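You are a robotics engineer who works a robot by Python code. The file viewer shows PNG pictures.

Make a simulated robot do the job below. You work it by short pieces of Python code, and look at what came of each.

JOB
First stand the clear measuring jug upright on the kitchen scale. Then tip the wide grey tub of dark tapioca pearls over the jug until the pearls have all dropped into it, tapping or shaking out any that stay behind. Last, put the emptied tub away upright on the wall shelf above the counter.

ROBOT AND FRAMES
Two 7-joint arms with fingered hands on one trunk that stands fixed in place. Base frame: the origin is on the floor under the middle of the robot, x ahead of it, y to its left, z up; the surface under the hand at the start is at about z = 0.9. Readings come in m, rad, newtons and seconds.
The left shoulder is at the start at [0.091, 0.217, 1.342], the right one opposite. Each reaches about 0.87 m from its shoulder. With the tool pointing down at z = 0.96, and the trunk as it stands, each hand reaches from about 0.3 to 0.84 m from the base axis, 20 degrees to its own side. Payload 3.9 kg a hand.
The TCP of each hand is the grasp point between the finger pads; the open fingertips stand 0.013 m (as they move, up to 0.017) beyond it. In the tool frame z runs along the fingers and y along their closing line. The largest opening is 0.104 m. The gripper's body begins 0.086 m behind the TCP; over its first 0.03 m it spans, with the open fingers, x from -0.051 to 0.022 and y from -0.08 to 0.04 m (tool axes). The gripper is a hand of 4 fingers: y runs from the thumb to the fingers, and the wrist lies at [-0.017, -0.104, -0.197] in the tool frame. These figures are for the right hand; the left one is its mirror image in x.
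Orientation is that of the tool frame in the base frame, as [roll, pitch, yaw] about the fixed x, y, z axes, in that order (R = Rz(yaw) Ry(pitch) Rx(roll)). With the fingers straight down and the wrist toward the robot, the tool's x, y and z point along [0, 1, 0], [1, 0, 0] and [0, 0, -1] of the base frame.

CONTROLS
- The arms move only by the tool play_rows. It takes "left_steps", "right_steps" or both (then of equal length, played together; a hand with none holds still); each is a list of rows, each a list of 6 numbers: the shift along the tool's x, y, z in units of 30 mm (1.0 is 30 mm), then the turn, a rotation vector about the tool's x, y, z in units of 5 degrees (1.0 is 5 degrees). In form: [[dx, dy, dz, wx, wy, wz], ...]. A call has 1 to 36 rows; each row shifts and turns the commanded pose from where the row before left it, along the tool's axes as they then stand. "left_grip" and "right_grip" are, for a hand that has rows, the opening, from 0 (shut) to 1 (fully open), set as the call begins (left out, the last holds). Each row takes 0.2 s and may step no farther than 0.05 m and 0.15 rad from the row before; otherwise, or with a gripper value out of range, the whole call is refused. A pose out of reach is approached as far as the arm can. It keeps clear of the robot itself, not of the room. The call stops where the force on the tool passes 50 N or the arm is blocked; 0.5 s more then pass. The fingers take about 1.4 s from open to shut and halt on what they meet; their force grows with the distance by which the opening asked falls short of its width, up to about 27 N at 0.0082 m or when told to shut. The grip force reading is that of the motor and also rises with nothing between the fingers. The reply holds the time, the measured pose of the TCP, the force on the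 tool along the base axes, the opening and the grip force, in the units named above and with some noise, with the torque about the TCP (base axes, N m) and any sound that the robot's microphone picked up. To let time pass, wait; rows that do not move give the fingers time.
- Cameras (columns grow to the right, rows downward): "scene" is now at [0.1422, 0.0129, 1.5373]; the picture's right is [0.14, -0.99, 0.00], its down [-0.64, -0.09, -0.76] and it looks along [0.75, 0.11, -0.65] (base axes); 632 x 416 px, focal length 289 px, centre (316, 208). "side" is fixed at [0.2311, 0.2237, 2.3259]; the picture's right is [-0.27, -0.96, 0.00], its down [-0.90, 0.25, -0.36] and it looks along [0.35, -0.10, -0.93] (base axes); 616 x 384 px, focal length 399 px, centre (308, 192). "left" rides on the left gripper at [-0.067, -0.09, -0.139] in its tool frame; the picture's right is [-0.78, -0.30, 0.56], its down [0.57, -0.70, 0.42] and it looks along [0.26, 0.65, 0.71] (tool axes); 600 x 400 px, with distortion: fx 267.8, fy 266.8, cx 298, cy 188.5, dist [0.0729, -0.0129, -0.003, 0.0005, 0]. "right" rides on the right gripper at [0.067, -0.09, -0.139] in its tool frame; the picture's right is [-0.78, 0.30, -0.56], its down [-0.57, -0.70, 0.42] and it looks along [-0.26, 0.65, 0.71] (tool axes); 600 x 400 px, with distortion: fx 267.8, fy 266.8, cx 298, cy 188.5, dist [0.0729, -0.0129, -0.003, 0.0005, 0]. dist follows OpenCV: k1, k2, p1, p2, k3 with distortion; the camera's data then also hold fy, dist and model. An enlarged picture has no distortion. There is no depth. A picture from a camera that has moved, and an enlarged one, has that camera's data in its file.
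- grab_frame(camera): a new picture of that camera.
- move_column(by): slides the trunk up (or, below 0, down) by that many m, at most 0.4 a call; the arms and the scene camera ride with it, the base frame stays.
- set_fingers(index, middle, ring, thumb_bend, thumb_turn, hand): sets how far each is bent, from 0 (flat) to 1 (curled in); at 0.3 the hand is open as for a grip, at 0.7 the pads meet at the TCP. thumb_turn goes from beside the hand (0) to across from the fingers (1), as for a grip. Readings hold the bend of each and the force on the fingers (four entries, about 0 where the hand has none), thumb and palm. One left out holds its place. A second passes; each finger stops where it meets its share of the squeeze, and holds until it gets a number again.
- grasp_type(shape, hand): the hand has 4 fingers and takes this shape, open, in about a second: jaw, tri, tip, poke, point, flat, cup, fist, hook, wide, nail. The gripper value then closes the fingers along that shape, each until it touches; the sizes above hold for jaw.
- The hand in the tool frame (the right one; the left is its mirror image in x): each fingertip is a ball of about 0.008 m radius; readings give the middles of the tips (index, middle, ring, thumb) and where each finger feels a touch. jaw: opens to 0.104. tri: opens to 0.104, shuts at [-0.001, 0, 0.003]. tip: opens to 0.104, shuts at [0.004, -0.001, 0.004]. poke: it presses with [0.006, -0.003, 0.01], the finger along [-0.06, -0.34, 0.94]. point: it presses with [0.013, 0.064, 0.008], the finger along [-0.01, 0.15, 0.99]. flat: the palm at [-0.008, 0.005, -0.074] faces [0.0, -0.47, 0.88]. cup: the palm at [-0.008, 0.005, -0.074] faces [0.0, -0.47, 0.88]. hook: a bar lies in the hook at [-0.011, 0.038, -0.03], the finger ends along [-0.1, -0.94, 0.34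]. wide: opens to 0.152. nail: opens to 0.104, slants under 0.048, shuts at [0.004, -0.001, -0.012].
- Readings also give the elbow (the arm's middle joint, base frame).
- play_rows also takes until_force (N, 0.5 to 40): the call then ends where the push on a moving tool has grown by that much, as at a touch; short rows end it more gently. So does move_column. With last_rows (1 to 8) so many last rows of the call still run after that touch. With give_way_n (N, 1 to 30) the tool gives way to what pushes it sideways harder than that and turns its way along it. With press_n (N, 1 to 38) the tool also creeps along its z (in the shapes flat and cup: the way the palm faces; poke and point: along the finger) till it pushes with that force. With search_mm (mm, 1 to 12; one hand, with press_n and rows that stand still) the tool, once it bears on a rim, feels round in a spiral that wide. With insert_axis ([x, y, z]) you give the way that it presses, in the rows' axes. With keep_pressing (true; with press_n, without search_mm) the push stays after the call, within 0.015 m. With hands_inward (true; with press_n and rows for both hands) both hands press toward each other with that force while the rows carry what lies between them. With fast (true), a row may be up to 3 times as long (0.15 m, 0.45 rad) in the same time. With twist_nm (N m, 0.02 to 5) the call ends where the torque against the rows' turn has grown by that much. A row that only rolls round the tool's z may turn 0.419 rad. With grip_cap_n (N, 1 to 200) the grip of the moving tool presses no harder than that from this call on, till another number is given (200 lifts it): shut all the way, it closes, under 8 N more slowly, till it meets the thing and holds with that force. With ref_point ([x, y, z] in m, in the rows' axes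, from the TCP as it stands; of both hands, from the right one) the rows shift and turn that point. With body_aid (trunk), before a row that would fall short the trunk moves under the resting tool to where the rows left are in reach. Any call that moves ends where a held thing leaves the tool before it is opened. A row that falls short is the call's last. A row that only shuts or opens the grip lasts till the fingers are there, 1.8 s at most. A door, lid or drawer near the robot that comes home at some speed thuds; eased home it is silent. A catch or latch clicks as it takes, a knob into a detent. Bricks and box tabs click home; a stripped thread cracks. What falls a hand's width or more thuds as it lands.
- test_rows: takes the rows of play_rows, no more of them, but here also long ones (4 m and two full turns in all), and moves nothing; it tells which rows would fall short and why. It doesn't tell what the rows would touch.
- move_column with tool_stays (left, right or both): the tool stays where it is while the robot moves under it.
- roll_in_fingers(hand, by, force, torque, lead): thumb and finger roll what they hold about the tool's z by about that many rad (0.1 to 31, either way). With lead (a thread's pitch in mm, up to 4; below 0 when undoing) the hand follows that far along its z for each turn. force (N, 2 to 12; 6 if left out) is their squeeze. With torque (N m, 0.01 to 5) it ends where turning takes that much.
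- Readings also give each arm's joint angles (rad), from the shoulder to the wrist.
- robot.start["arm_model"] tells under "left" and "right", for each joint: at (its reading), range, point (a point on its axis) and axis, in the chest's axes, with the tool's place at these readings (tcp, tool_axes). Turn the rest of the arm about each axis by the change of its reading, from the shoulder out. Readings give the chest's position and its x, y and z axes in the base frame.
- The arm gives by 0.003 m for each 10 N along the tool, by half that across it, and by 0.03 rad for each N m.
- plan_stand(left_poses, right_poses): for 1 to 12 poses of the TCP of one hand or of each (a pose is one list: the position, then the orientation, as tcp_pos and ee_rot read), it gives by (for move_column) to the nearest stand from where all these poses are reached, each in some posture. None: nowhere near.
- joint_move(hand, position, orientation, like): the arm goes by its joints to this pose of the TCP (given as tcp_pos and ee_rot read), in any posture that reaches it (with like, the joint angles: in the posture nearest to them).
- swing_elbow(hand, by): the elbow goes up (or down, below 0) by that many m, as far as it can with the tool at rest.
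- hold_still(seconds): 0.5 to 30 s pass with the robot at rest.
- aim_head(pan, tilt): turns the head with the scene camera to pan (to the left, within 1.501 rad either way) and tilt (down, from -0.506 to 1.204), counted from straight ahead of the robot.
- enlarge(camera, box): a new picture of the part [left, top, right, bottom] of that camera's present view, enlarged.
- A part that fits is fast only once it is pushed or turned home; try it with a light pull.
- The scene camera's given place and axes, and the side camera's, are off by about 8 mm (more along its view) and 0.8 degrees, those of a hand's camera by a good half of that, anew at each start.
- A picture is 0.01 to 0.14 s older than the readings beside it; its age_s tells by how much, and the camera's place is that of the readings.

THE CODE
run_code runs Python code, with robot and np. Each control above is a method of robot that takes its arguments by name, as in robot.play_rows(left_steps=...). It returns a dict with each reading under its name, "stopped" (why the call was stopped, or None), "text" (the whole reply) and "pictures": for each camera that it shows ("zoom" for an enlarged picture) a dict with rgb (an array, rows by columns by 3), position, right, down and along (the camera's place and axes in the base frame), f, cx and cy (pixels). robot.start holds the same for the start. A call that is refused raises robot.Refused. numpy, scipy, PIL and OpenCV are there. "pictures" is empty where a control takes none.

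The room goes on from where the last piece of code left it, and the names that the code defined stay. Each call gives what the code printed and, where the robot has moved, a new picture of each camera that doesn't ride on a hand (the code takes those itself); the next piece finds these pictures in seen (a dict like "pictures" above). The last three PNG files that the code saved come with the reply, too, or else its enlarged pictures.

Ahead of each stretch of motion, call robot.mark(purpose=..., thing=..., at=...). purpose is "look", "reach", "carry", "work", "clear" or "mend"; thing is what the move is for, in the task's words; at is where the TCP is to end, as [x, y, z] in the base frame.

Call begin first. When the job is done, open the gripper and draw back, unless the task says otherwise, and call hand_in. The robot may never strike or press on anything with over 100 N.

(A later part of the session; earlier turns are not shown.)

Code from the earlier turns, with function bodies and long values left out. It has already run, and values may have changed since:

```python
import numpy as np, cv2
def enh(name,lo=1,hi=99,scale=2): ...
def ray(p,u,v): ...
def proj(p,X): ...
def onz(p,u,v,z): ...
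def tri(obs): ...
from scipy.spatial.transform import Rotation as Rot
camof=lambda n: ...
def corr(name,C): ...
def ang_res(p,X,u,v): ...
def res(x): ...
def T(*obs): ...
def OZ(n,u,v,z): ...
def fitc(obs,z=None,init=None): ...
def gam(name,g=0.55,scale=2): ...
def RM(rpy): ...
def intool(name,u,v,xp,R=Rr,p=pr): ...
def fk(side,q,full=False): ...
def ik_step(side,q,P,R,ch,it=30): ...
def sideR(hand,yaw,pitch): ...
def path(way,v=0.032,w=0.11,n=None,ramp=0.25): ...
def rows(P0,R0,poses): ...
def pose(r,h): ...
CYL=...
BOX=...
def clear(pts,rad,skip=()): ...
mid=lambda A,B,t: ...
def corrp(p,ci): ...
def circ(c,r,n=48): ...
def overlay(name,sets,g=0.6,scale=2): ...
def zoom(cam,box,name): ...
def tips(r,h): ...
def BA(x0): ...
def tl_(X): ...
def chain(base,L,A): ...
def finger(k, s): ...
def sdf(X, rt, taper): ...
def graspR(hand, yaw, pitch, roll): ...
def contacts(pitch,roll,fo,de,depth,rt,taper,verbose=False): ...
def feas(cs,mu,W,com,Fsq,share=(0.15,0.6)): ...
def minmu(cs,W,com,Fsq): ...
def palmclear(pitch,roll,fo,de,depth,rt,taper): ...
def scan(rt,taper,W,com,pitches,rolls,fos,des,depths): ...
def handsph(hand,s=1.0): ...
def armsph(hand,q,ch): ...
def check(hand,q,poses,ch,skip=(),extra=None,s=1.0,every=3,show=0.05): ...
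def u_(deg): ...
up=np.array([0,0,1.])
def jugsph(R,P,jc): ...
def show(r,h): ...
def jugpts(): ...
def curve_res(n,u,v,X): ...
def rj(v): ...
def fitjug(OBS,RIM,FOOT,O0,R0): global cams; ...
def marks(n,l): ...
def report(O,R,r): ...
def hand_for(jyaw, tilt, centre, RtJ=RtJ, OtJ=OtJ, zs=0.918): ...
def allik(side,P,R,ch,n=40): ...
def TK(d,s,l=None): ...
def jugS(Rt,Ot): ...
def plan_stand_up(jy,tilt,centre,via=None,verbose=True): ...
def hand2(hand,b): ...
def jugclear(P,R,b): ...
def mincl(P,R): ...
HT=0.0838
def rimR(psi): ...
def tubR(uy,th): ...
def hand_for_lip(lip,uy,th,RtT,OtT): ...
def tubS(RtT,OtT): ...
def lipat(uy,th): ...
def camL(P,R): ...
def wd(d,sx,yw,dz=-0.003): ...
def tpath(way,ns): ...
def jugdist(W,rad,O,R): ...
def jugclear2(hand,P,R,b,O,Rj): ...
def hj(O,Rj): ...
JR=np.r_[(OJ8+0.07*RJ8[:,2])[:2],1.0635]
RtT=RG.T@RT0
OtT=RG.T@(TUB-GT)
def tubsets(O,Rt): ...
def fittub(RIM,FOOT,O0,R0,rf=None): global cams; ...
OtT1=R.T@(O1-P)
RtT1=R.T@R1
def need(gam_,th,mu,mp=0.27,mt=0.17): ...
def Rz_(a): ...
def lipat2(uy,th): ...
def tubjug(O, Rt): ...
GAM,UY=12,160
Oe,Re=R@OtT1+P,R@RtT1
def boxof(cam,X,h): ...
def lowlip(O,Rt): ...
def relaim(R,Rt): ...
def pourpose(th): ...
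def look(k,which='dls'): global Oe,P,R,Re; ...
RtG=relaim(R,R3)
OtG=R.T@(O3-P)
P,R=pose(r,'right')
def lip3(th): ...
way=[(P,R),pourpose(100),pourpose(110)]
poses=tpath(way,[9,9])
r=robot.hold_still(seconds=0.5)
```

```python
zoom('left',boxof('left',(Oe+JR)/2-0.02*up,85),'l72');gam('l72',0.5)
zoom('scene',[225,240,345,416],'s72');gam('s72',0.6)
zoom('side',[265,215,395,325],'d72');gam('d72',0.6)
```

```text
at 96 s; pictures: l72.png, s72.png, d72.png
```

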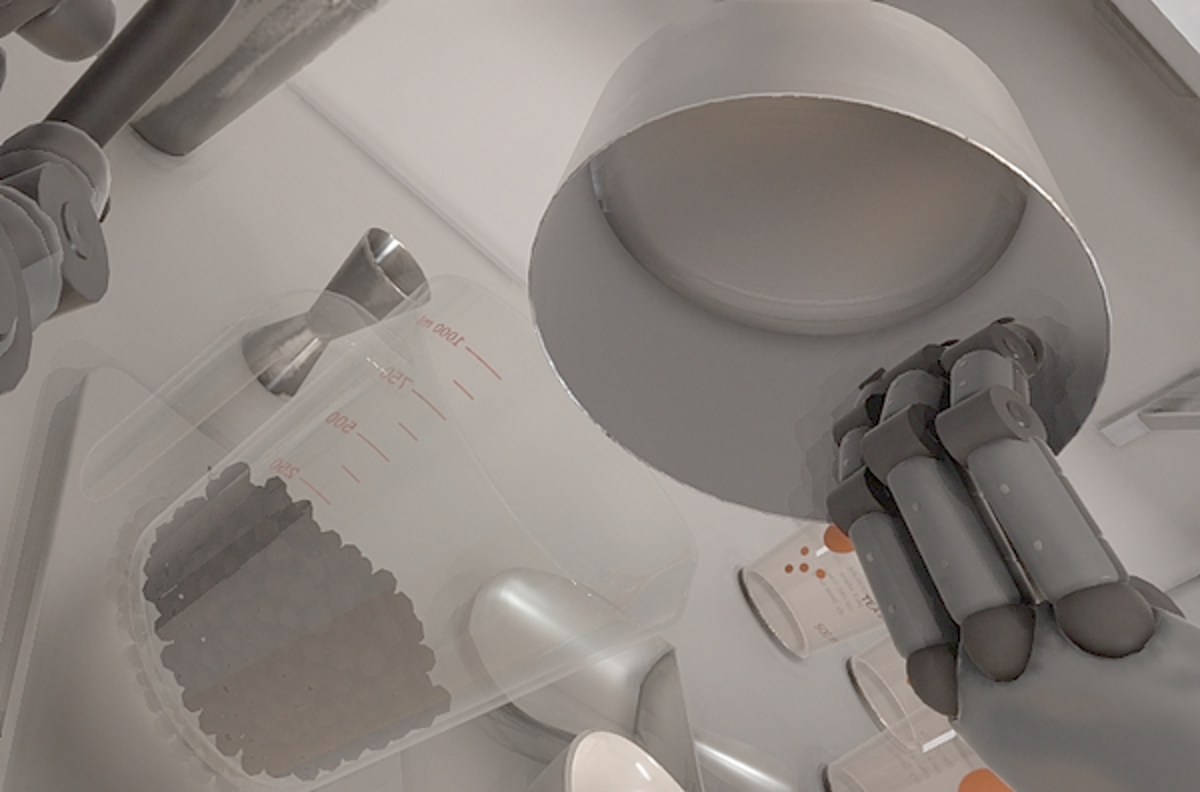

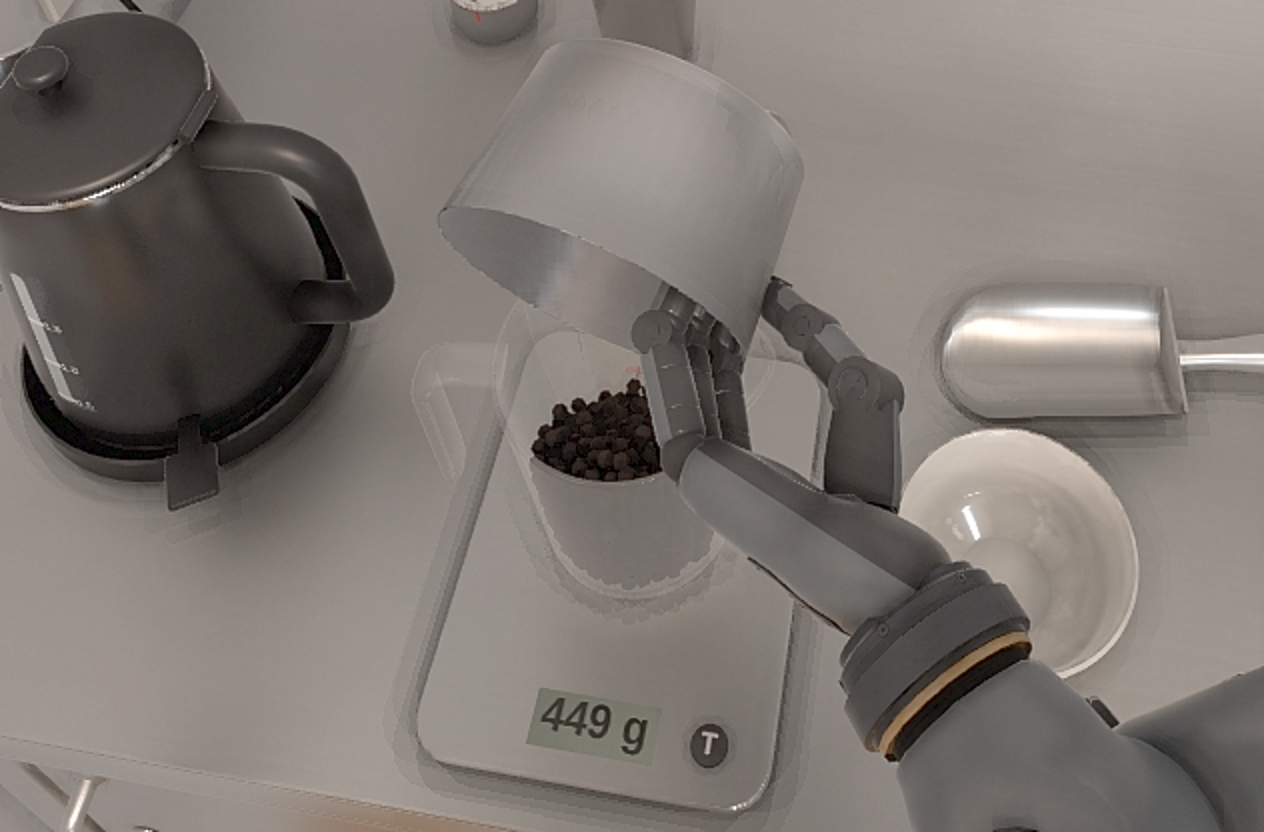

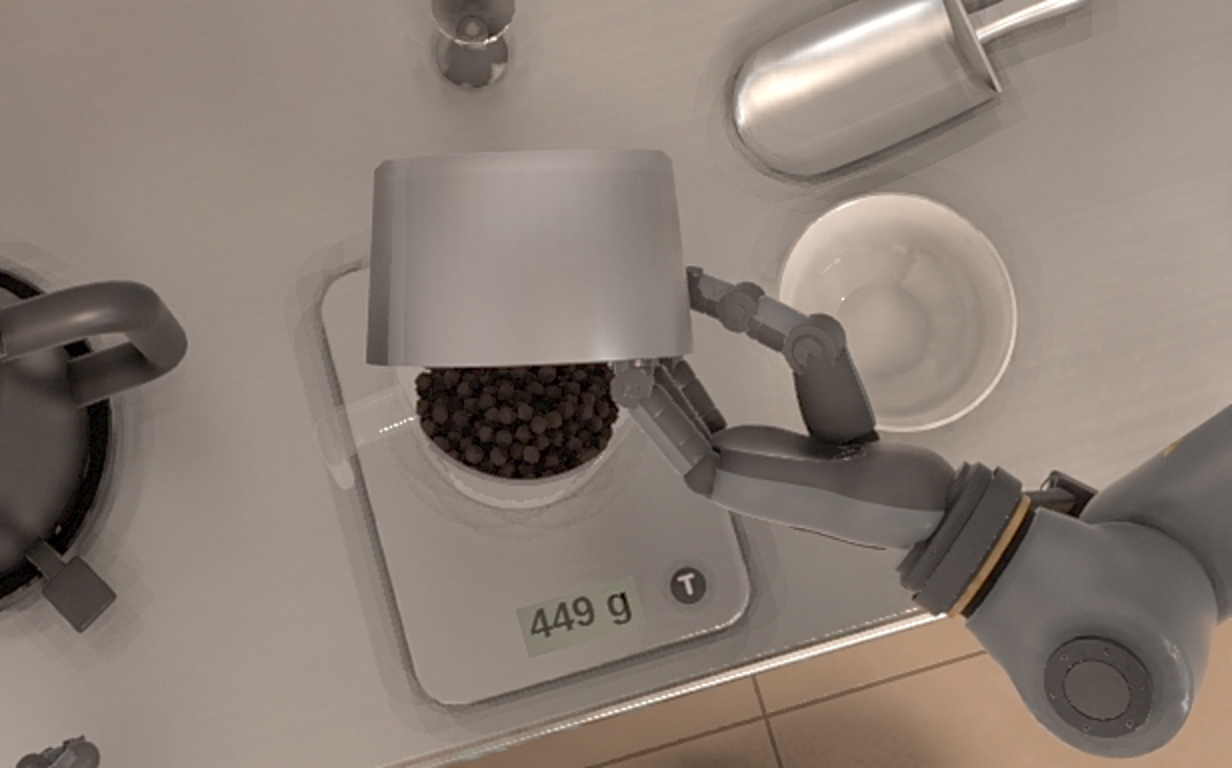

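```python
P,R=pose(r,'right')
RIM=[('l72',*a) for a in [(780,94),(680,106),(600,148),(545,210),(529,280),(545,360),(600,430),(680,482),(780,514),(880,107),(970,140),(1050,200),(1100,280),(1109,340),(1085,420)]]+[('s72',*a) for a in [(441,215),(480,208),(560,228),(640,267),(470,260),(540,309),(610,342),(710,317)]]+[('r71',*a) for a in [(650,171),(628,200),(640,265),(680,345),(725,420),(765,472),(700,191),(760,243),(800,288)]]
FOOT=[('r71',*a) for a in [(435,405),(422,470),(440,560),(490,645),(560,710),(640,745)]]+[('s72',*a) for a in [(590,40),(660,52),(730,87),(785,135)]]+[('l72',*a) for a in [(620,65),(690,12),(920,15),(980,68)]]
O4,R4=fittub(RIM,FOOT,Oe,Re,rf=0.0655)
print(O4,Oe,R4[:,2],'tilt',np.degrees(np.arccos(R4[2,2])),'dir',np.degrees(np.arctan2(R4[1,2],R4[0,2])))
Ot4=R.T@(O4-P);Rt4=R.T@R4
print('in tool',Ot4,Rt4[:,2],'nominal',OtT,RtT[:,2],'loaded',OtT1,RtT1[:,2]);print('gap',tubjug(O4,R4))
print(CYL,BOX)
```

```text
res [-0.6  0.3 -0.1  0.4 -0.   0.8  0.  -0.9 -1.5 -0.9 -0.4 -0.2  0.  -0.   0.2  0.5 -0.5  0.4  0.1 -0.8 -1.  -1.9 -0.8  0.6 -0.5 -0.  -0.4 -0.1 -0.4
  1.3  1.2  0.8 -3.  -1.3  0.6  1.   0.2 -0.8  1.1  2.7  2.1  0.4 -1.6 -0.8  0.1 -3.5  0. ] rf 0.0644
[0.4377 0.1365 1.1444] [0.4497 0.135  1.1305] [-0.9464  0.2435 -0.2124] tilt 102.26038867359281 dir 165.5718373128921
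in tool [-0.0206  0.0866 -0.0125] [-0.1295  0.2917 -0.9477] nominal [-0.004   0.0883 -0.011 ] [ 0.      0.342  -0.9397] loaded [-0.0056  0.0876 -0.0054] [-0.0102  0.4223 -0.9064]
gap 0.02896842003901741
{'tub': (0.7657, -0.2097, 0.0692, 0.984), 'jigger': (0.646, 0.101, 0.022, 0.989), 'shaker': (0.775, 0.2, 0.045, 1.09), 'shakertop': (0.774, 0.202, 0.024, 1.125), 'glassA': (0.795, -0.369, 0.045, 1.034), 'glassB': (0.655, -0.38, 0.045, 1.034), 'bowl': (0.4455, -0.059, 0.06, 0.954), 'kettle': (0.5225, 0.42, 0.078, 1.14), 'kettleh': (0.52, 0.298, 0.016, 1.1), 'scoop': (0.58, -0.09, 0.07, 0.945), 'scooph': (0.585, -0.195, 0.04, 0.942), 'kbase': (0.5225, 0.42, 0.092, 0.925), 'kettleh2': (0.521, 0.33, 0.018, 1.11), 'klever': (0.425, 0.365, 0.025, 0.945), 'jug': (np.float64(0.45577330441871267), np.float64(0.1330639483816552), 0.06, 1.064), 'spout': (np.float64(0.4614251445626198), np.float64(0.0743352781856792), 0.014, 1.067), 'handle': (np.float64(0.44791820455768916), np.float64(0.2146868459421642), 0.02, 1.059)} {'shelf': ([0.698, -0.68, 1.297], [0.96, 0.515, 1.331]), 'counter': ([0.305, -1, 0.5], [0.96, 0.58, 0.9]), 'wall': ([0.955, -1, 0], [1.2, 1, 3]), 'lwall': ([-1, 0.56, 0], [1.2, 1, 3]), 'scale': ([0.326, 0.049, 0.9], [0.546, 0.216, 0.918]), 'cups': ([0.718, -0.68, 1.33], [0.93, -0.192, 1.44]), 'tins': ([0.83, 0.128, 1.33], [0.91, 0.48, 1.46]), 'strainer': ([0.73, 0.19, 1.33], [0.82, 0.42, 1.37]), 'bracket': ([0.74, -0.11, 1.2], [0.96, -0.07, 1.3])}
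at 96 s; pictures: none, as the robot has not moved
```

```python
RtG=relaim(R,R4);OtG=Ot4.copy()
def upright_hand(psi,zt):
    # hand orientation in which the tool-frame vector zt points up and the tool's y looks toward azimuth psi
    R0=rimR(psi);a=R0@zt;ax=np.cross(a,up);return Rot.from_rotvec(ax/np.linalg.norm(ax)*np.arccos(a@up)).as_matrix()@R0
SH=np.array([0.805,-0.035,1.331+HT])
q0=np.array(r['right_joint angles']);ch=np.array(r['chest position'])
for psi in (15,30):
    RS=upright_hand(psi,Rt4[:,2])
    def hp(O,Rh):return O-Rh@OtG,Rh
    B1=hp(np.array([0.525,0.085,1.225]),tubR(158,45)@RtG.T)
    w1=[(P,R),hp(np.array([0.478,0.115,1.178]),mid(R,B1[1],0.5)),B1]
    p1=path(w1,v=0.03,w=0.11)
    w2=[B1,hp(np.array([0.575,0.03,1.36]),mid(B1[1],RS,0.6)),hp(np.array([0.61,0.005,1.455]),mid(B1[1],RS,0.85)),hp(np.array([0.70,-0.02,1.475]),RS),hp(SH+0.04*up,RS)]
    p2=path(w2,v=0.034,w=0.11)
    p3=path([p2[-1],hp(SH,RS)],n=3)
    print(psi,len(p1),len(p2))
    q=check('right',q0,p1,ch,skip=('tub',),extra=tubS(RtG,OtG),s=2,every=4)
    q=check('right',q,p2,ch,skip=('tub',),extra=tubS(RtG,OtG),s=2,every=3,show=0.07)
    q=check('right',q,p3,ch,skip=('tub',),s=2,every=3,show=0.09)
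    print(robot.test_rows(right_steps=rows(P,R,(p1+p2+p3)[1::2]))['text'])
```

```text
15 13 22
0 [0.456 0.049 1.157] q [ 1.17  0.68 -2.09  1.96 -0.99 -1.28  0.33] elb [ 0.34 -0.33  1.35] wr [ 0.26 -0.06  1.16] err 0.0000
4 [0.48  0.034 1.165] q [ 1.18  0.85 -1.97  2.1  -0.79 -1.06  0.46] elb [ 0.33 -0.37  1.38] wr [ 0.29 -0.07  1.22] err 0.0000
8 [0.508 0.013 1.183] q [ 1.26  1.05 -1.84  2.21 -0.43 -0.73  0.58] elb [ 0.31 -0.41  1.42] wr [ 0.34 -0.09  1.29] err 0.0000
12 [ 0.524 -0.001  1.2  ] q [ 1.37  1.16 -1.8   2.23 -0.13 -0.52  0.6 ] elb [ 0.3  -0.42  1.46] wr [ 0.39 -0.11  1.34] err 0.0000
{'jug': (0.014, 0), 'spout': (0.025, 0), 'handle': (0.041, 0)}
0 [ 0.524 -0.002  1.2  ] q [ 1.36  1.16 -1.8   2.23 -0.12 -0.53  0.61] elb [ 0.29 -0.42  1.46] wr [ 0.39 -0.11  1.34] err 0.0000
3 [ 0.52  -0.007  1.21 ] q [ 1.33  1.18 -1.75  2.28 -0.08 -0.62  0.68] elb [ 0.29 -0.43  1.45] wr [ 0.38 -0.11  1.35] err 0.0000
6 [ 0.516 -0.016  1.249] q [ 1.35  1.21 -1.65  2.38  0.08 -0.82  0.85] elb [ 0.28 -0.43  1.46] wr [ 0.36 -0.1   1.39] err 0.0000
9 [ 0.515 -0.019  1.308] q [ 1.44  1.22 -1.52  2.46  0.37 -1.03  1.03] elb [ 0.29 -0.43  1.49] wr [ 0.36 -0.09  1.45] err 0.0000
12 [ 0.53  -0.018  1.402] q [ 1.64  1.2  -1.32  2.39  0.83 -1.22  1.17] elb [ 0.29 -0.41  1.53] wr [ 0.37 -0.07  1.55] err 0.0000
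15 [ 0.617 -0.025  1.435] q [ 1.69  1.07 -1.3   2.03  0.98 -1.22  1.17] elb [ 0.32 -0.38  1.54] wr [ 0.46 -0.06  1.59] err 0.0000
18 [ 0.698 -0.036  1.425] q [ 1.67  0.95 -1.34  1.73  0.98 -1.09  1.02] elb [ 0.34 -0.35  1.53] wr [ 0.54 -0.07  1.58] err 0.0000
21 [ 0.725 -0.041  1.415] q [ 1.65  0.9  -1.35  1.62  0.98 -1.03  0.97] elb [ 0.34 -0.34  1.52] wr [ 0.57 -0.08  1.57] err 0.0000
{'jug': (0.069, 0), 'shelf': (0.034, 11)}
0 [ 0.725 -0.041  1.404] q [ 1.63  0.9  -1.36  1.63  0.95 -1.02  0.99] elb [ 0.34 -0.34  1.52] wr [ 0.57 -0.08  1.56] err 0.0000
2 [ 0.725 -0.041  1.375] q [ 1.59  0.9  -1.38  1.65  0.89 -1.    1.03] elb [ 0.35 -0.35  1.5 ] wr [ 0.57 -0.08  1.53] err 0.0000
{'shelf': (0.018, 2), 'bracket': (0.065, 2)}
every row is in reach
right fingertips at the last pose, as now bent (base frame): [[0.747, -0.023, 1.379], [0.748, -0.044, 1.379], [0.753, -0.062, 1.387], [0.731, -0.025, 1.389]]
30 13 21
0 [0.456 0.049 1.157] q [ 1.17  0.68 -2.09  1.96 -0.99 -1.28  0.33] elb [ 0.34 -0.33  1.35] wr [ 0.26 -0.06  1.16] err 0.0000
4 [0.48  0.034 1.165] q [ 1.18  0.85 -1.97  2.1  -0.79 -1.06  0.46] elb [ 0.33 -0.37  1.38] wr [ 0.29 -0.07  1.22] err 0.0000
8 [0.508 0.013 1.183] q [ 1.26  1.05 -1.84  2.21 -0.43 -0.73  0.58] elb [ 0.31 -0.41  1.42] wr [ 0.34 -0.09  1.29] err 0.0000
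12 [ 0.524 -0.001  1.2  ] q [ 1.37  1.16 -1.8   2.23 -0.13 -0.52  0.6 ] elb [ 0.3  -0.42  1.46] wr [ 0.39 -0.11  1.34] err 0.0000
{'jug': (0.014, 0), 'spout': (0.025, 0), 'handle': (0.041, 0)}
0 [ 0.524 -0.002  1.201] q [ 1.36  1.16 -1.8   2.23 -0.12 -0.52  0.6 ] elb [ 0.29 -0.42  1.46] wr [ 0.39 -0.11  1.34] err 0.0000
3 [ 0.523 -0.009  1.215] q [ 1.35  1.2  -1.75  2.28 -0.04 -0.58  0.68] elb [ 0.29 -0.43  1.46] wr [ 0.38 -0.11  1.35] err 0.0000
6 [ 0.523 -0.022  1.264] q [ 1.43  1.28 -1.67  2.38  0.2  -0.69  0.82] elb [ 0.27 -0.44  1.49] wr [ 0.38 -0.12  1.41] err 0.0000
9 [ 0.524 -0.03   1.335] q [ 1.59  1.36 -1.56  2.44  0.58 -0.8   0.94] elb [ 0.26 -0.44  1.52] wr [ 0.38 -0.12  1.48] err 0.0000
12 [ 0.553 -0.036  1.42 ] q [ 1.78  1.35 -1.44  2.31  1.04 -0.89  0.96] elb [ 0.25 -0.43  1.56] wr [ 0.41 -0.12  1.58] err 0.0000
15 [ 0.653 -0.051  1.434] q [ 1.77  1.18 -1.45  1.93  1.19 -0.83  0.81] elb [ 0.29 -0.4   1.56] wr [ 0.52 -0.13  1.59] err 0.0000
18 [ 0.717 -0.06   1.42 ] q [ 1.74  1.05 -1.47  1.67  1.25 -0.76  0.66] elb [ 0.32 -0.37  1.55] wr [ 0.58 -0.14  1.58] err 0.0000
20 [ 0.729 -0.061  1.415] q [ 1.72  1.02 -1.46  1.62  1.27 -0.74  0.63] elb [ 0.32 -0.37  1.54] wr [ 0.59 -0.14  1.57] err 0.0000
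{'jug': (0.069, 0), 'shelf': (0.034, 10)}
0 [ 0.729 -0.061  1.404] q [ 1.7   1.02 -1.47  1.63  1.23 -0.73  0.65] elb [ 0.32 -0.37  1.54] wr [ 0.59 -0.14  1.56] err 0.0000
2 [ 0.729 -0.061  1.375] q [ 1.65  1.02 -1.48  1.65  1.15 -0.69  0.7 ] elb [ 0.33 -0.37  1.52] wr [ 0.59 -0.14  1.53] err 0.0000
{'shelf': (0.018, 2), 'cups': (0.08, 2), 'bracket': (0.058, 2)}
every row is in reach
right fingertips at the last pose, as now bent (base frame): [[0.747, -0.038, 1.39], [0.752, -0.058, 1.39], [0.762, -0.074, 1.399], [0.731, -0.044, 1.4]]
at 96 s; pictures: scene, side
```

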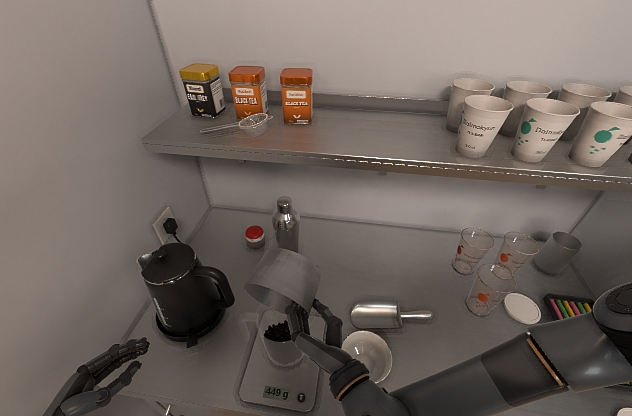

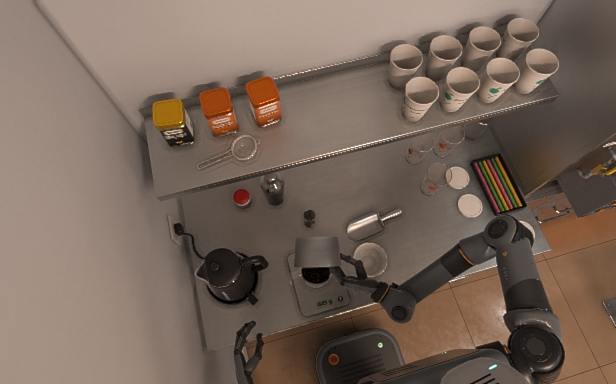

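```python
robot.mark(purpose='carry',thing='emptied tub to the wall shelf',at=[0.728,-0.055,1.375])
r=robot.play_rows(right_steps=rows(P,R,p1))
show(r,'right')
P,R=pose(r,'right');Oe,Re=R@OtG+P,R@RtG
zoom('side',boxof('side',Oe,36),'d73');overlay('d73',tubsets(Oe,Re),0.55)
zoom('scene',boxof('scene',(Oe+JR)/2-0.03*up,105),'s73');overlay('s73',tubsets(Oe,Re),0.55)
zoom('right',[170,40,420,290],'r73');overlay('r73',tubsets(Oe,Re),0.6)
```

```text
t 98.5 stopped None
  tcp_pos [0.5239, 0.0002, 1.2004]
  ee_rot [3.125, 0.881, -3.124]
  ft_force [0.5, 0.3, -1.9]
  torque [-0.06, 0.05, 0.0]
  width 0.0055
  gripper_force 13.5
  bend [0.55, 0.6, 0.6, 0.76, 0.98]
  finger forces [7.2, 4.0, 2.4, 0.1, 13.0, 0.0]
  fingertips [[0.009, 0.0261, 0.0033], [-0.0102, 0.0202, 0.0046], [-0.0308, 0.0217, -0.0009], [0.0099, 0.0129, -0.0109]]
  joint angles [1.471, 1.143, -1.906, 2.213, -0.197, -0.506, 0.73]
  elbow [0.3035, -0.4164, 1.4791]
  right_touch [[0.0112, 0.021, 0.003], [-0.0111, 0.0141, 0.0044], [-0.0321, 0.0159, -0.0019], [0.0058, 0.0165, -0.004]]
  chest [-0.0, 0.0004, 1.4323]
at 99 s; pictures: scene, side, d73.png, s73.png, r73.png
```

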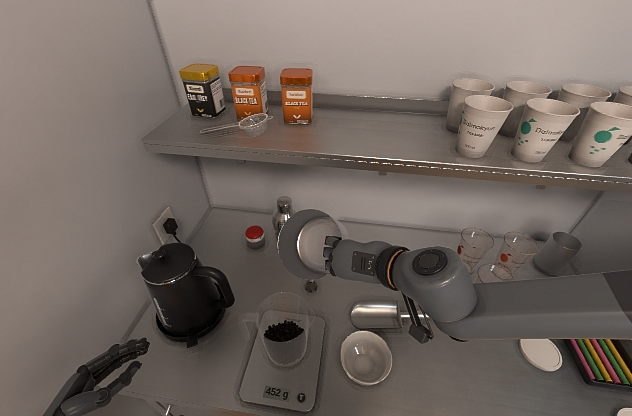

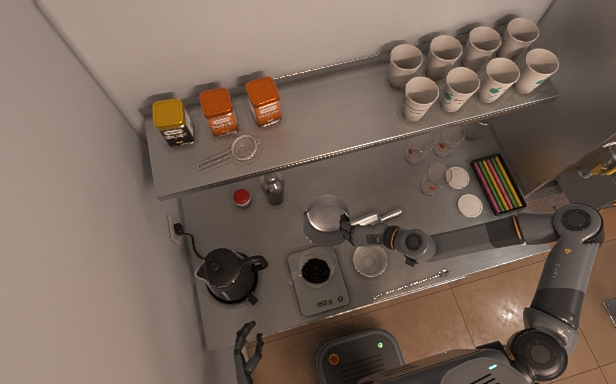

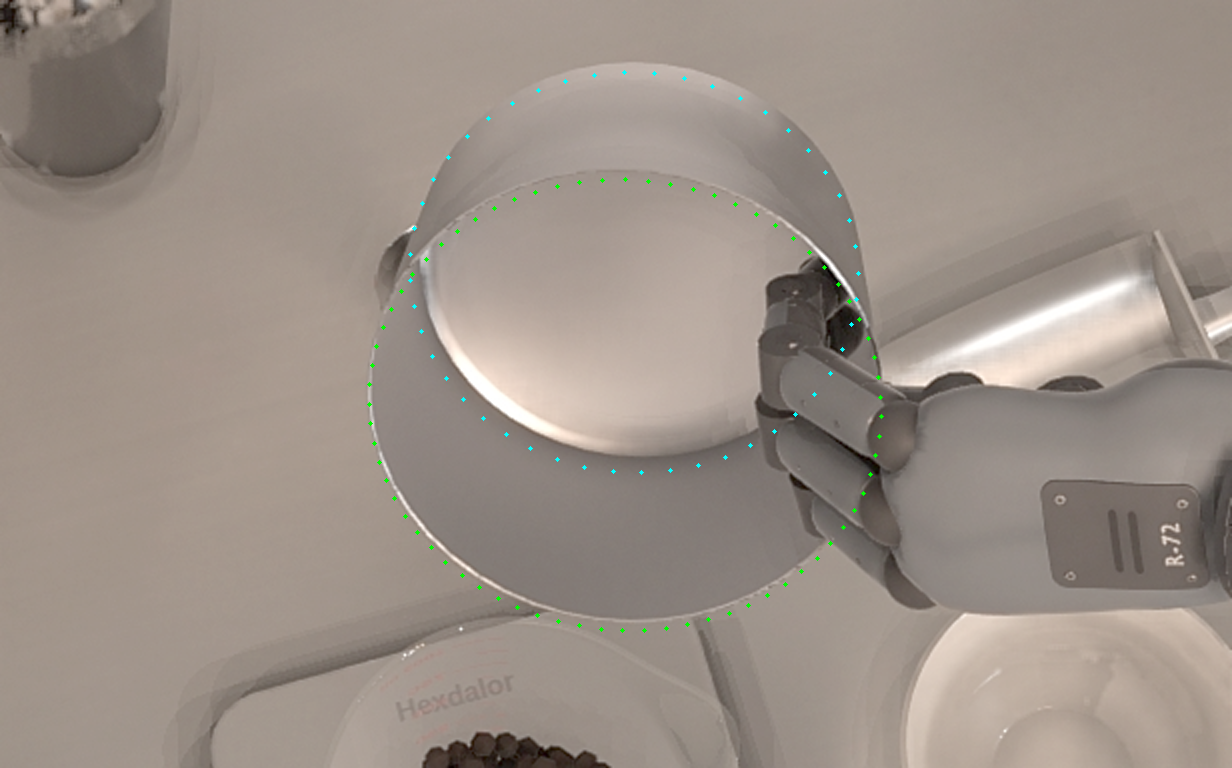

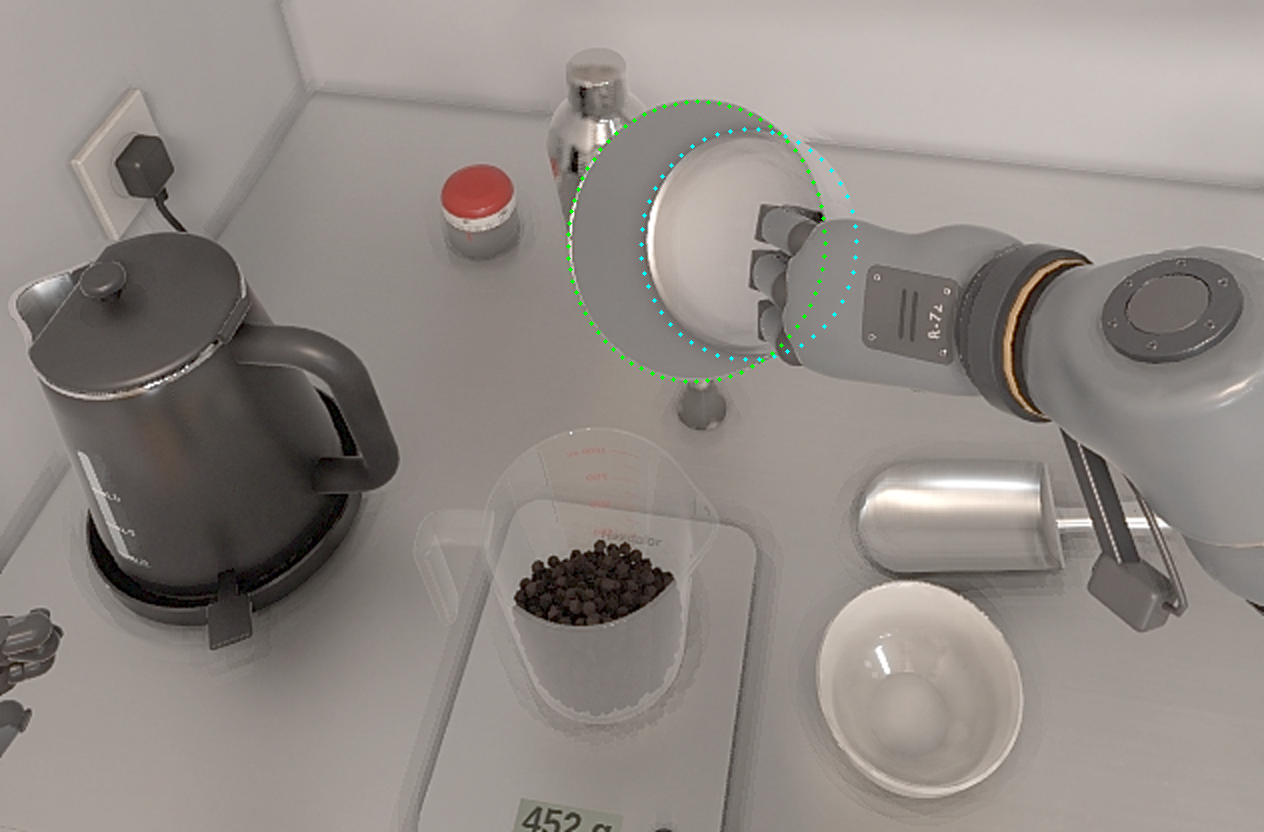

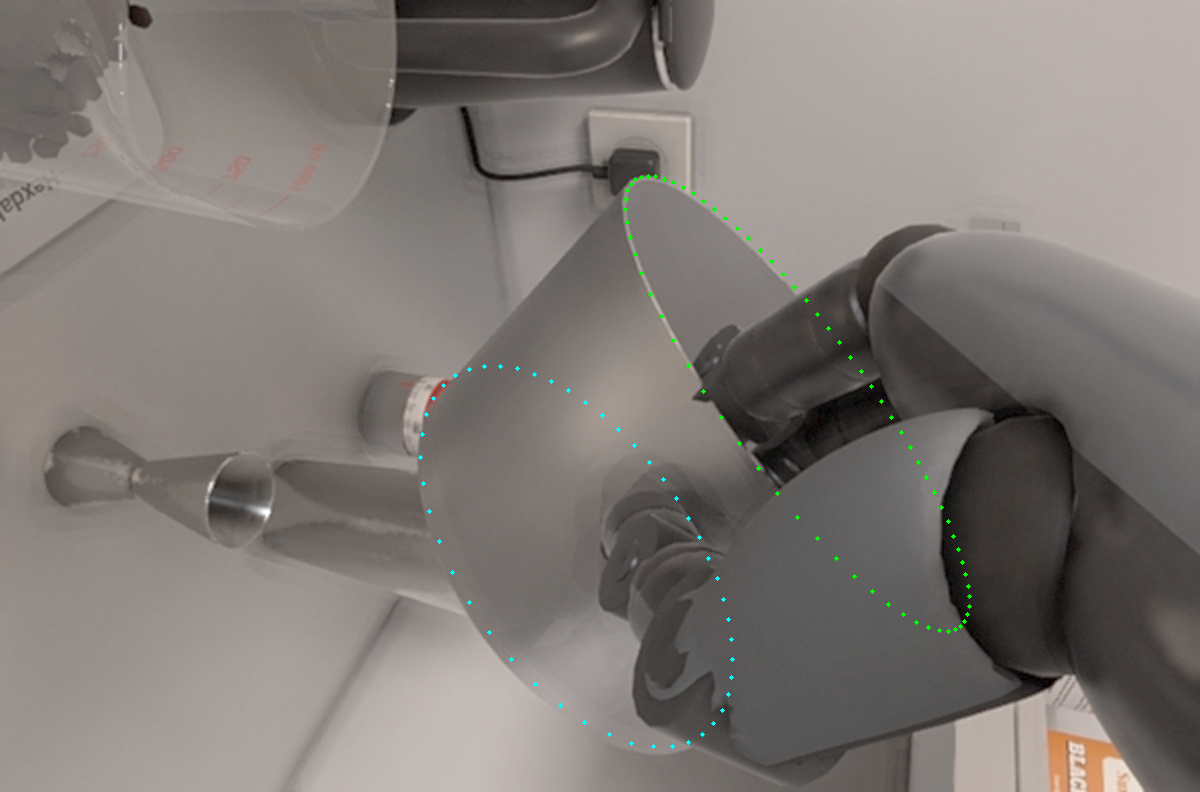

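```python
RS=upright_hand(24,Rt4[:,2])
w2=[(P,R),hp(np.array([0.572,0.03,1.36]),mid(R,RS,0.6)),hp(np.array([0.605,0.005,1.455]),mid(R,RS,0.85)),hp(np.array([0.70,-0.02,1.472]),RS),hp(SH+0.03*up,RS)]
p2=path(w2,v=0.034,w=0.11)
q=check('right',np.array(r['right_joint angles']),p2,ch,skip=('tub',),extra=tubS(RtG,OtG),s=2,every=4,show=0.07)
t=robot.test_rows(right_steps=rows(P,R,p2))['text'];print(t)
if 'every row is in reach' in t:
    robot.mark(purpose='carry',thing='emptied tub to the wall shelf',at=[float(a) for a in hp(SH,RS)[0]])
    r=robot.play_rows(right_steps=rows(P,R,p2))
    show(r,'right')
    P,R=pose(r,'right');Oe,Re=R@OtG+P,R@RtG
    zoom('side',boxof('side',Oe,45),'d74');overlay('d74',tubsets(Oe,Re),0.7)
    zoom('scene',boxof('scene',Oe-0.04*up,55),'s74');overlay('s74',tubsets(Oe,Re),0.7)
    zoom('right',[170,40,420,290],'r74');overlay('r74',tubsets(Oe,Re),0.7)
```

```text
0 [ 0.524 -0.     1.201] q [ 1.47  1.15 -1.9   2.22 -0.19 -0.51  0.73] elb [ 0.3  -0.42  1.48] wr [ 0.39 -0.11  1.34] err 0.0000
4 [ 0.519 -0.012  1.224] q [ 1.45  1.21 -1.83  2.31 -0.06 -0.63  0.84] elb [ 0.29 -0.43  1.48] wr [ 0.37 -0.11  1.36] err 0.0000
8 [ 0.517 -0.025  1.303] q [ 1.59  1.3  -1.7   2.45  0.35 -0.82  1.02] elb [ 0.27 -0.43  1.52] wr [ 0.37 -0.11  1.45] err 0.0000
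12 [ 0.543 -0.029  1.418] q [ 1.85  1.32 -1.51  2.35  0.97 -0.98  1.12] elb [ 0.26 -0.42  1.57] wr [ 0.4  -0.1   1.57] err 0.0000
16 [ 0.677 -0.046  1.425] q [ 1.81  1.1  -1.52  1.85  1.11 -0.86  0.94] elb [ 0.31 -0.38  1.56] wr [ 0.53 -0.11  1.58] err 0.0000
20 [ 0.727 -0.053  1.405] q [ 1.75  1.   -1.53  1.65  1.13 -0.78  0.84] elb [ 0.33 -0.36  1.55] wr [ 0.58 -0.11  1.56] err 0.0000
{'jug': (0.069, 0), 'shelf': (0.03, 20), 'bracket': (0.061, 20)}
every row is in reach
right fingertips at the last pose, as now bent (base frame): [[0.747, -0.034, 1.408], [0.75, -0.055, 1.408], [0.758, -0.072, 1.417], [0.73, -0.039, 1.419]]
t 103.1 stopped None
  tcp_pos [0.726, -0.0538, 1.4055]
  ee_rot [2.846, 0.135, 1.994]
  ft_force [-0.3, 0.1, -1.3]
  torque [-0.03, 0.14, 0.01]
  width 0.0054
  gripper_force 11.1
  bend [0.55, 0.6, 0.6, 0.75, 0.98]
  finger forces [7.9, 0.9, 2.2, 0.0, 10.6, 0.1]
  fingertips [[0.009, 0.0275, 0.0034], [-0.0108, 0.0216, 0.0039], [-0.0308, 0.0217, -0.0009], [0.0098, 0.0142, -0.012]]
  joint angles [1.805, 1.0, -1.593, 1.655, 1.152, -0.759, 0.864]
  elbow [0.3231, -0.3573, 1.5582]
  right_touch [[0.0106, 0.0219, 0.003], [-0.011, 0.0142, 0.0028], [-0.032, 0.0159, -0.0014], [0.0053, 0.0166, -0.0046]]
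  chest [0.0016, -0.0001, 1.4317]
at 103 s; pictures: scene, side, d74.png, s74.png, r74.png
```

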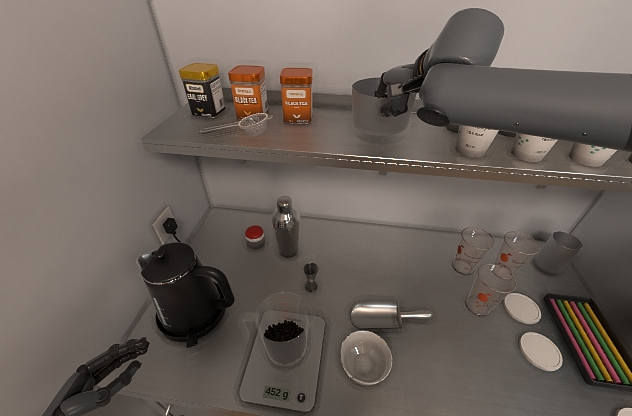

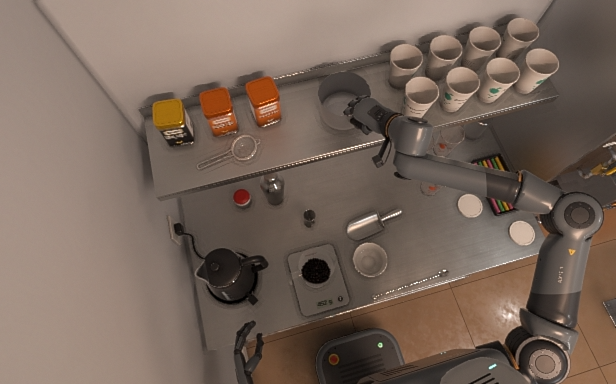

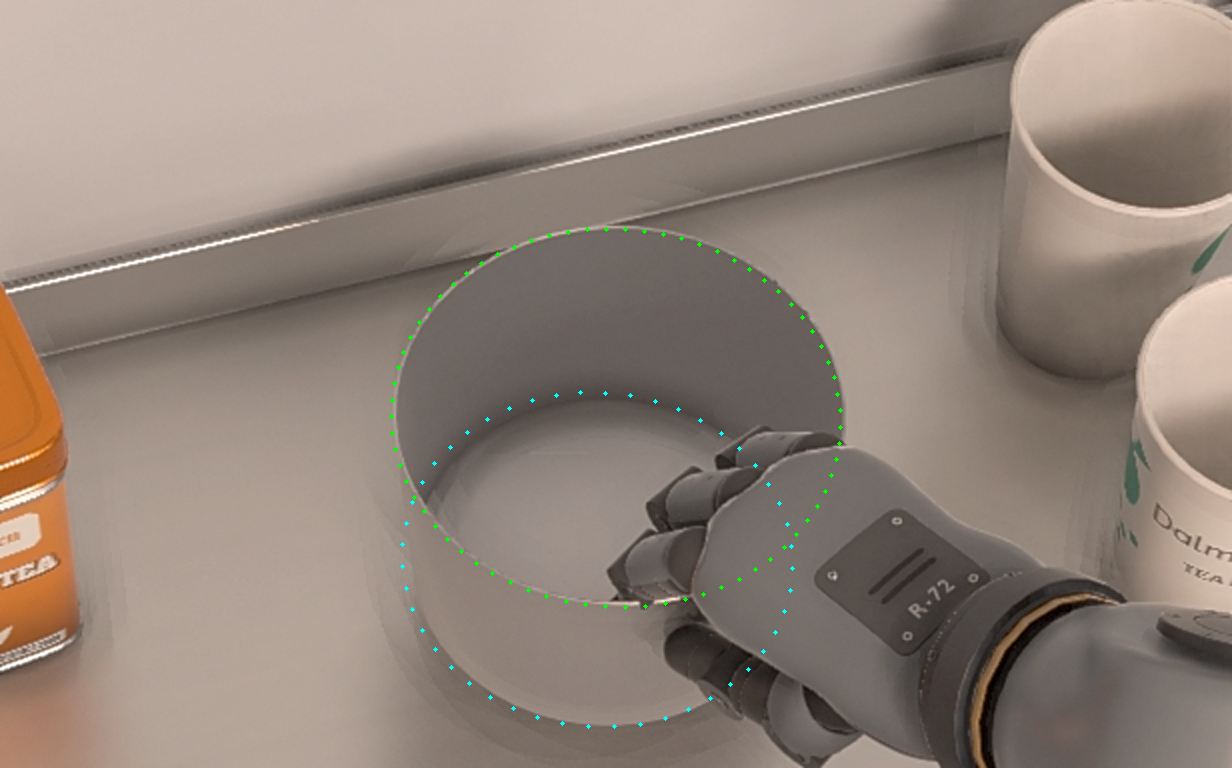

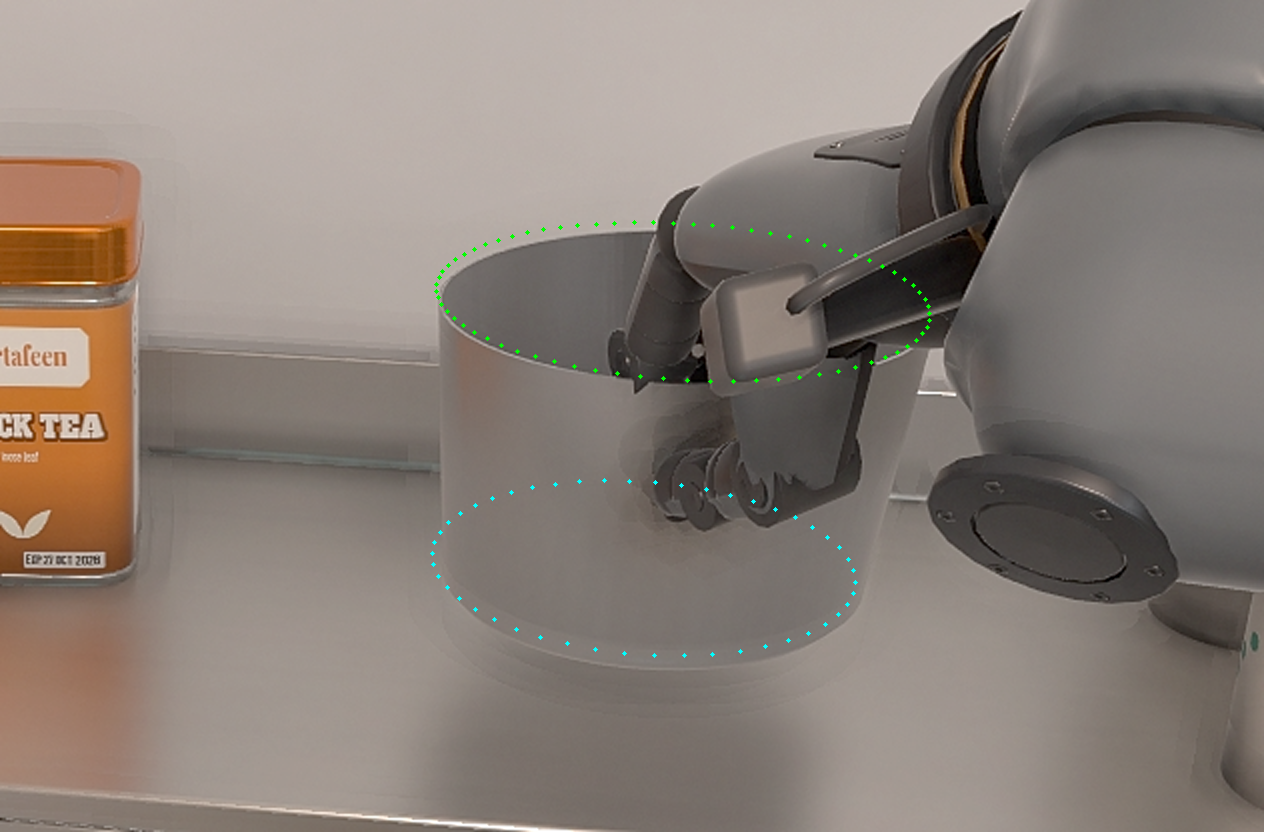

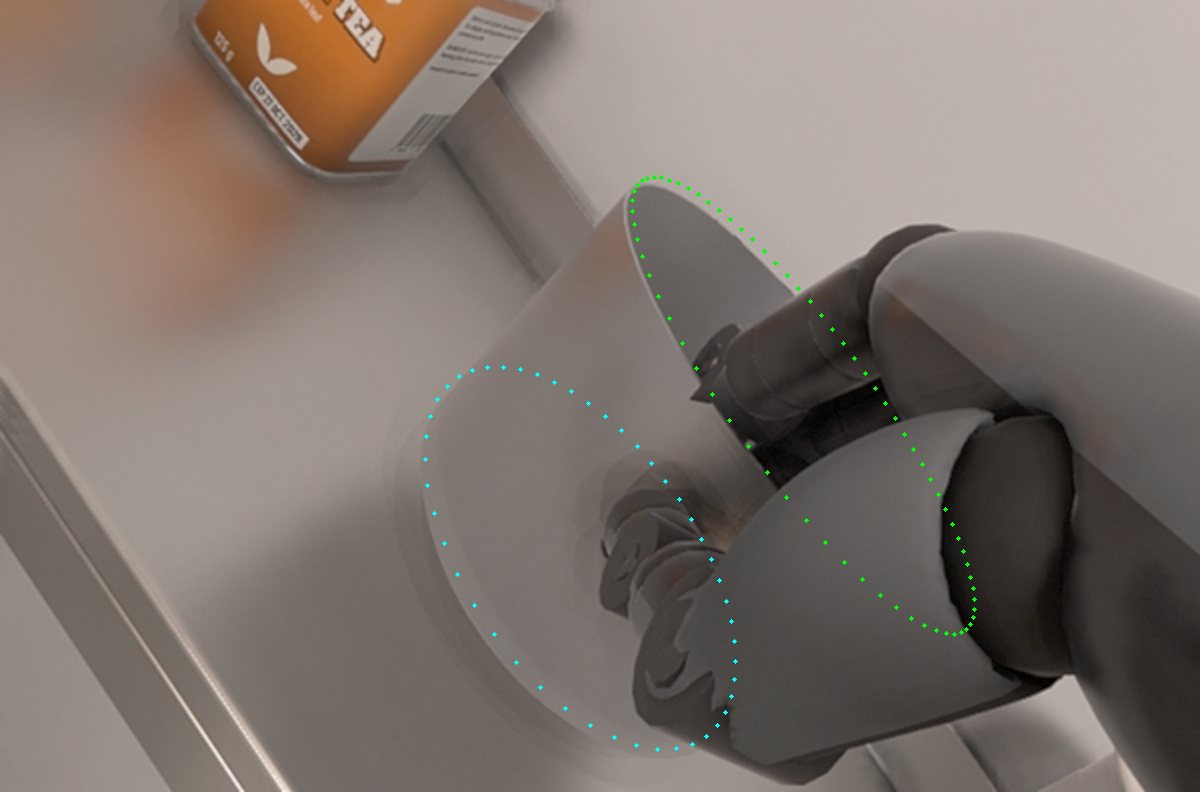

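```python
RIM=[('d74',*a) for a in [(610,226),(520,245),(445,297),(405,360),(394,420),(415,492),(470,558),(540,594),(610,604),(680,600),(700,240),(780,286),(830,355),(845,425)]]+[('s74',*a) for a in [(640,232),(560,238),(490,258),(441,298),(470,338),(540,365),(620,379),(690,382),(900,357)]]+[('r74',*a) for a in [(645,183),(626,210),(640,270),(680,350),(725,422),(765,478),(700,209),(750,250),(793,293)]]
FOOT=[('r74',*a) for a in [(430,410),(422,470),(440,565),(490,655),(560,720),(640,752)]]+[('s74',*a) for a in [(460,605),(520,642),(600,664),(680,670),(770,660),(840,628)]]+[('d74',*a) for a in [(425,630),(480,690),(560,721),(640,724)]]
O5,R5=fittub(RIM,FOOT,Oe,Re,rf=0.0655)
print(O5,Oe,R5[:,2],'tilt',np.degrees(np.arccos(R5[2,2])),'foot z',(circ((0,0,-HT),0.062,36)@R5.T+O5)[:,2].min())
O5b,R5b=fittub(RIM,[],Oe,Re,rf=0.0655);print(O5b,R5b[:,2])
Ot5=R.T@(O5-P);Rt5=R.T@R5;print(Ot5,Rt5[:,2])
```

```text
res [ 1.1  0.7 -0.2 -0.2  0.3 -0.1  0.4  0.3 -0.7 -0.1  1.1  0.8  0.4  0.7 -0.4 -0.3 -1.2 -0.   0.4  0.  -0.5 -1.3  0.1  2.1  0.8 -0.2 -0.7 -0.7 -0.6
  0.5  0.5  0.7  1.1  0.1  1.4  1.9  0.8 -1.7  0.2  1.5  2.2  2.2  1.9  0.4 -0.1 -0.1 -1.1 -0.9  0. ] rf 0.0644
[ 0.8057 -0.0369  1.4428] [ 0.8045 -0.0353  1.4451] [0.0051 0.0194 0.9998] tilt 1.1481072135380233 foot z 1.3577492941377287
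res [ 0.7  0.5 -0.2 -0.1  0.3 -0.2  0.3  0.3 -0.5  0.2  0.5  0.2 -0.1  0.5 -0.9 -0.5 -1.2 -0.1  0.4  0.3  0.  -0.6  1.3  2.1  0.7 -0.  -0.3 -0.2  0.1
  0.6  0.4  0.5  0. ] rf 0.0644
[ 0.8055 -0.0369  1.4434] [0.0058 0.0298 0.9995]
[-0.0222  0.0862 -0.0099] [-0.1191  0.3013 -0.9461]
at 103 s; pictures: none, as the robot has not moved
```

```python
a=R5[:,2];ax=np.cross(a,up);RS2=Rot.from_rotvec(ax/np.linalg.norm(ax)*np.arccos(a@up)).as_matrix()@R
OtG=Ot5.copy();RtG=Rt5.copy()
Oend=np.r_[O5[:2],1.331+HT]
poses=[hp(O5+(Oend-O5)*t,mid(R,RS2,min(1,t*1.8))) for t in(0.15,0.32,0.5,0.66,0.8,0.9)]+[hp(Oend-up*d,RS2) for d in(0,0.002,0.004,0.006,0.008)]
r=robot.play_rows(right_steps=rows(P,R,poses),until_force=2.0)
show(r,'right')
P,R=pose(r,'right');Oe,Re=R@OtG+P,R@RtG;print(Oe,Re[:,2],Oe[2]-HT)
zoom('scene',boxof('scene',Oe-0.04*up,45),'s75');overlay('s75',tubsets(Oe,Re),0.7)
zoom('right',[170,40,420,290],'r75');overlay('r75',tubsets(Oe,Re),0.7)
```

```text
t 105.6 stopped stopped in row 10 (right hand): the force on the tool changed by as much as was asked; the commanded pose now lies on the row's line, as far along as the tool got
  tcp_pos [0.7274, -0.0521, 1.3762]
  ee_rot [2.829, 0.12, 1.988]
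  ft_force [0.0, -0.1, -0.2]
  torque [0.02, 0.08, 0.03]
  width 0.0057
  gripper_force 12.1
  bend [0.55, 0.6, 0.6, 0.75, 0.98]
  finger forces [8.3, 2.4, 1.7, 0.0, 11.7, 0.1]
  fingertips [[0.009, 0.0275, 0.0034], [-0.011, 0.0195, 0.0039], [-0.031, 0.0209, -0.0008], [0.0098, 0.0142, -0.012]]
  joint angles [1.751, 1.002, -1.618, 1.681, 1.04, -0.707, 0.955]
  elbow [0.3273, -0.3596, 1.5435]
  right_touch [[0.0123, 0.0222, 0.003], [-0.0115, 0.0143, 0.0032], [-0.0304, 0.0161, -0.0017], [0.0045, 0.0178, -0.0044]]
  chest [0.0008, -0.0004, 1.4317]
[ 0.8068 -0.0363  1.4145] [-0.0041 -0.0012  1.    ] 1.3307445650013985
at 106 s; pictures: scene, side, s75.png, r75.png
```

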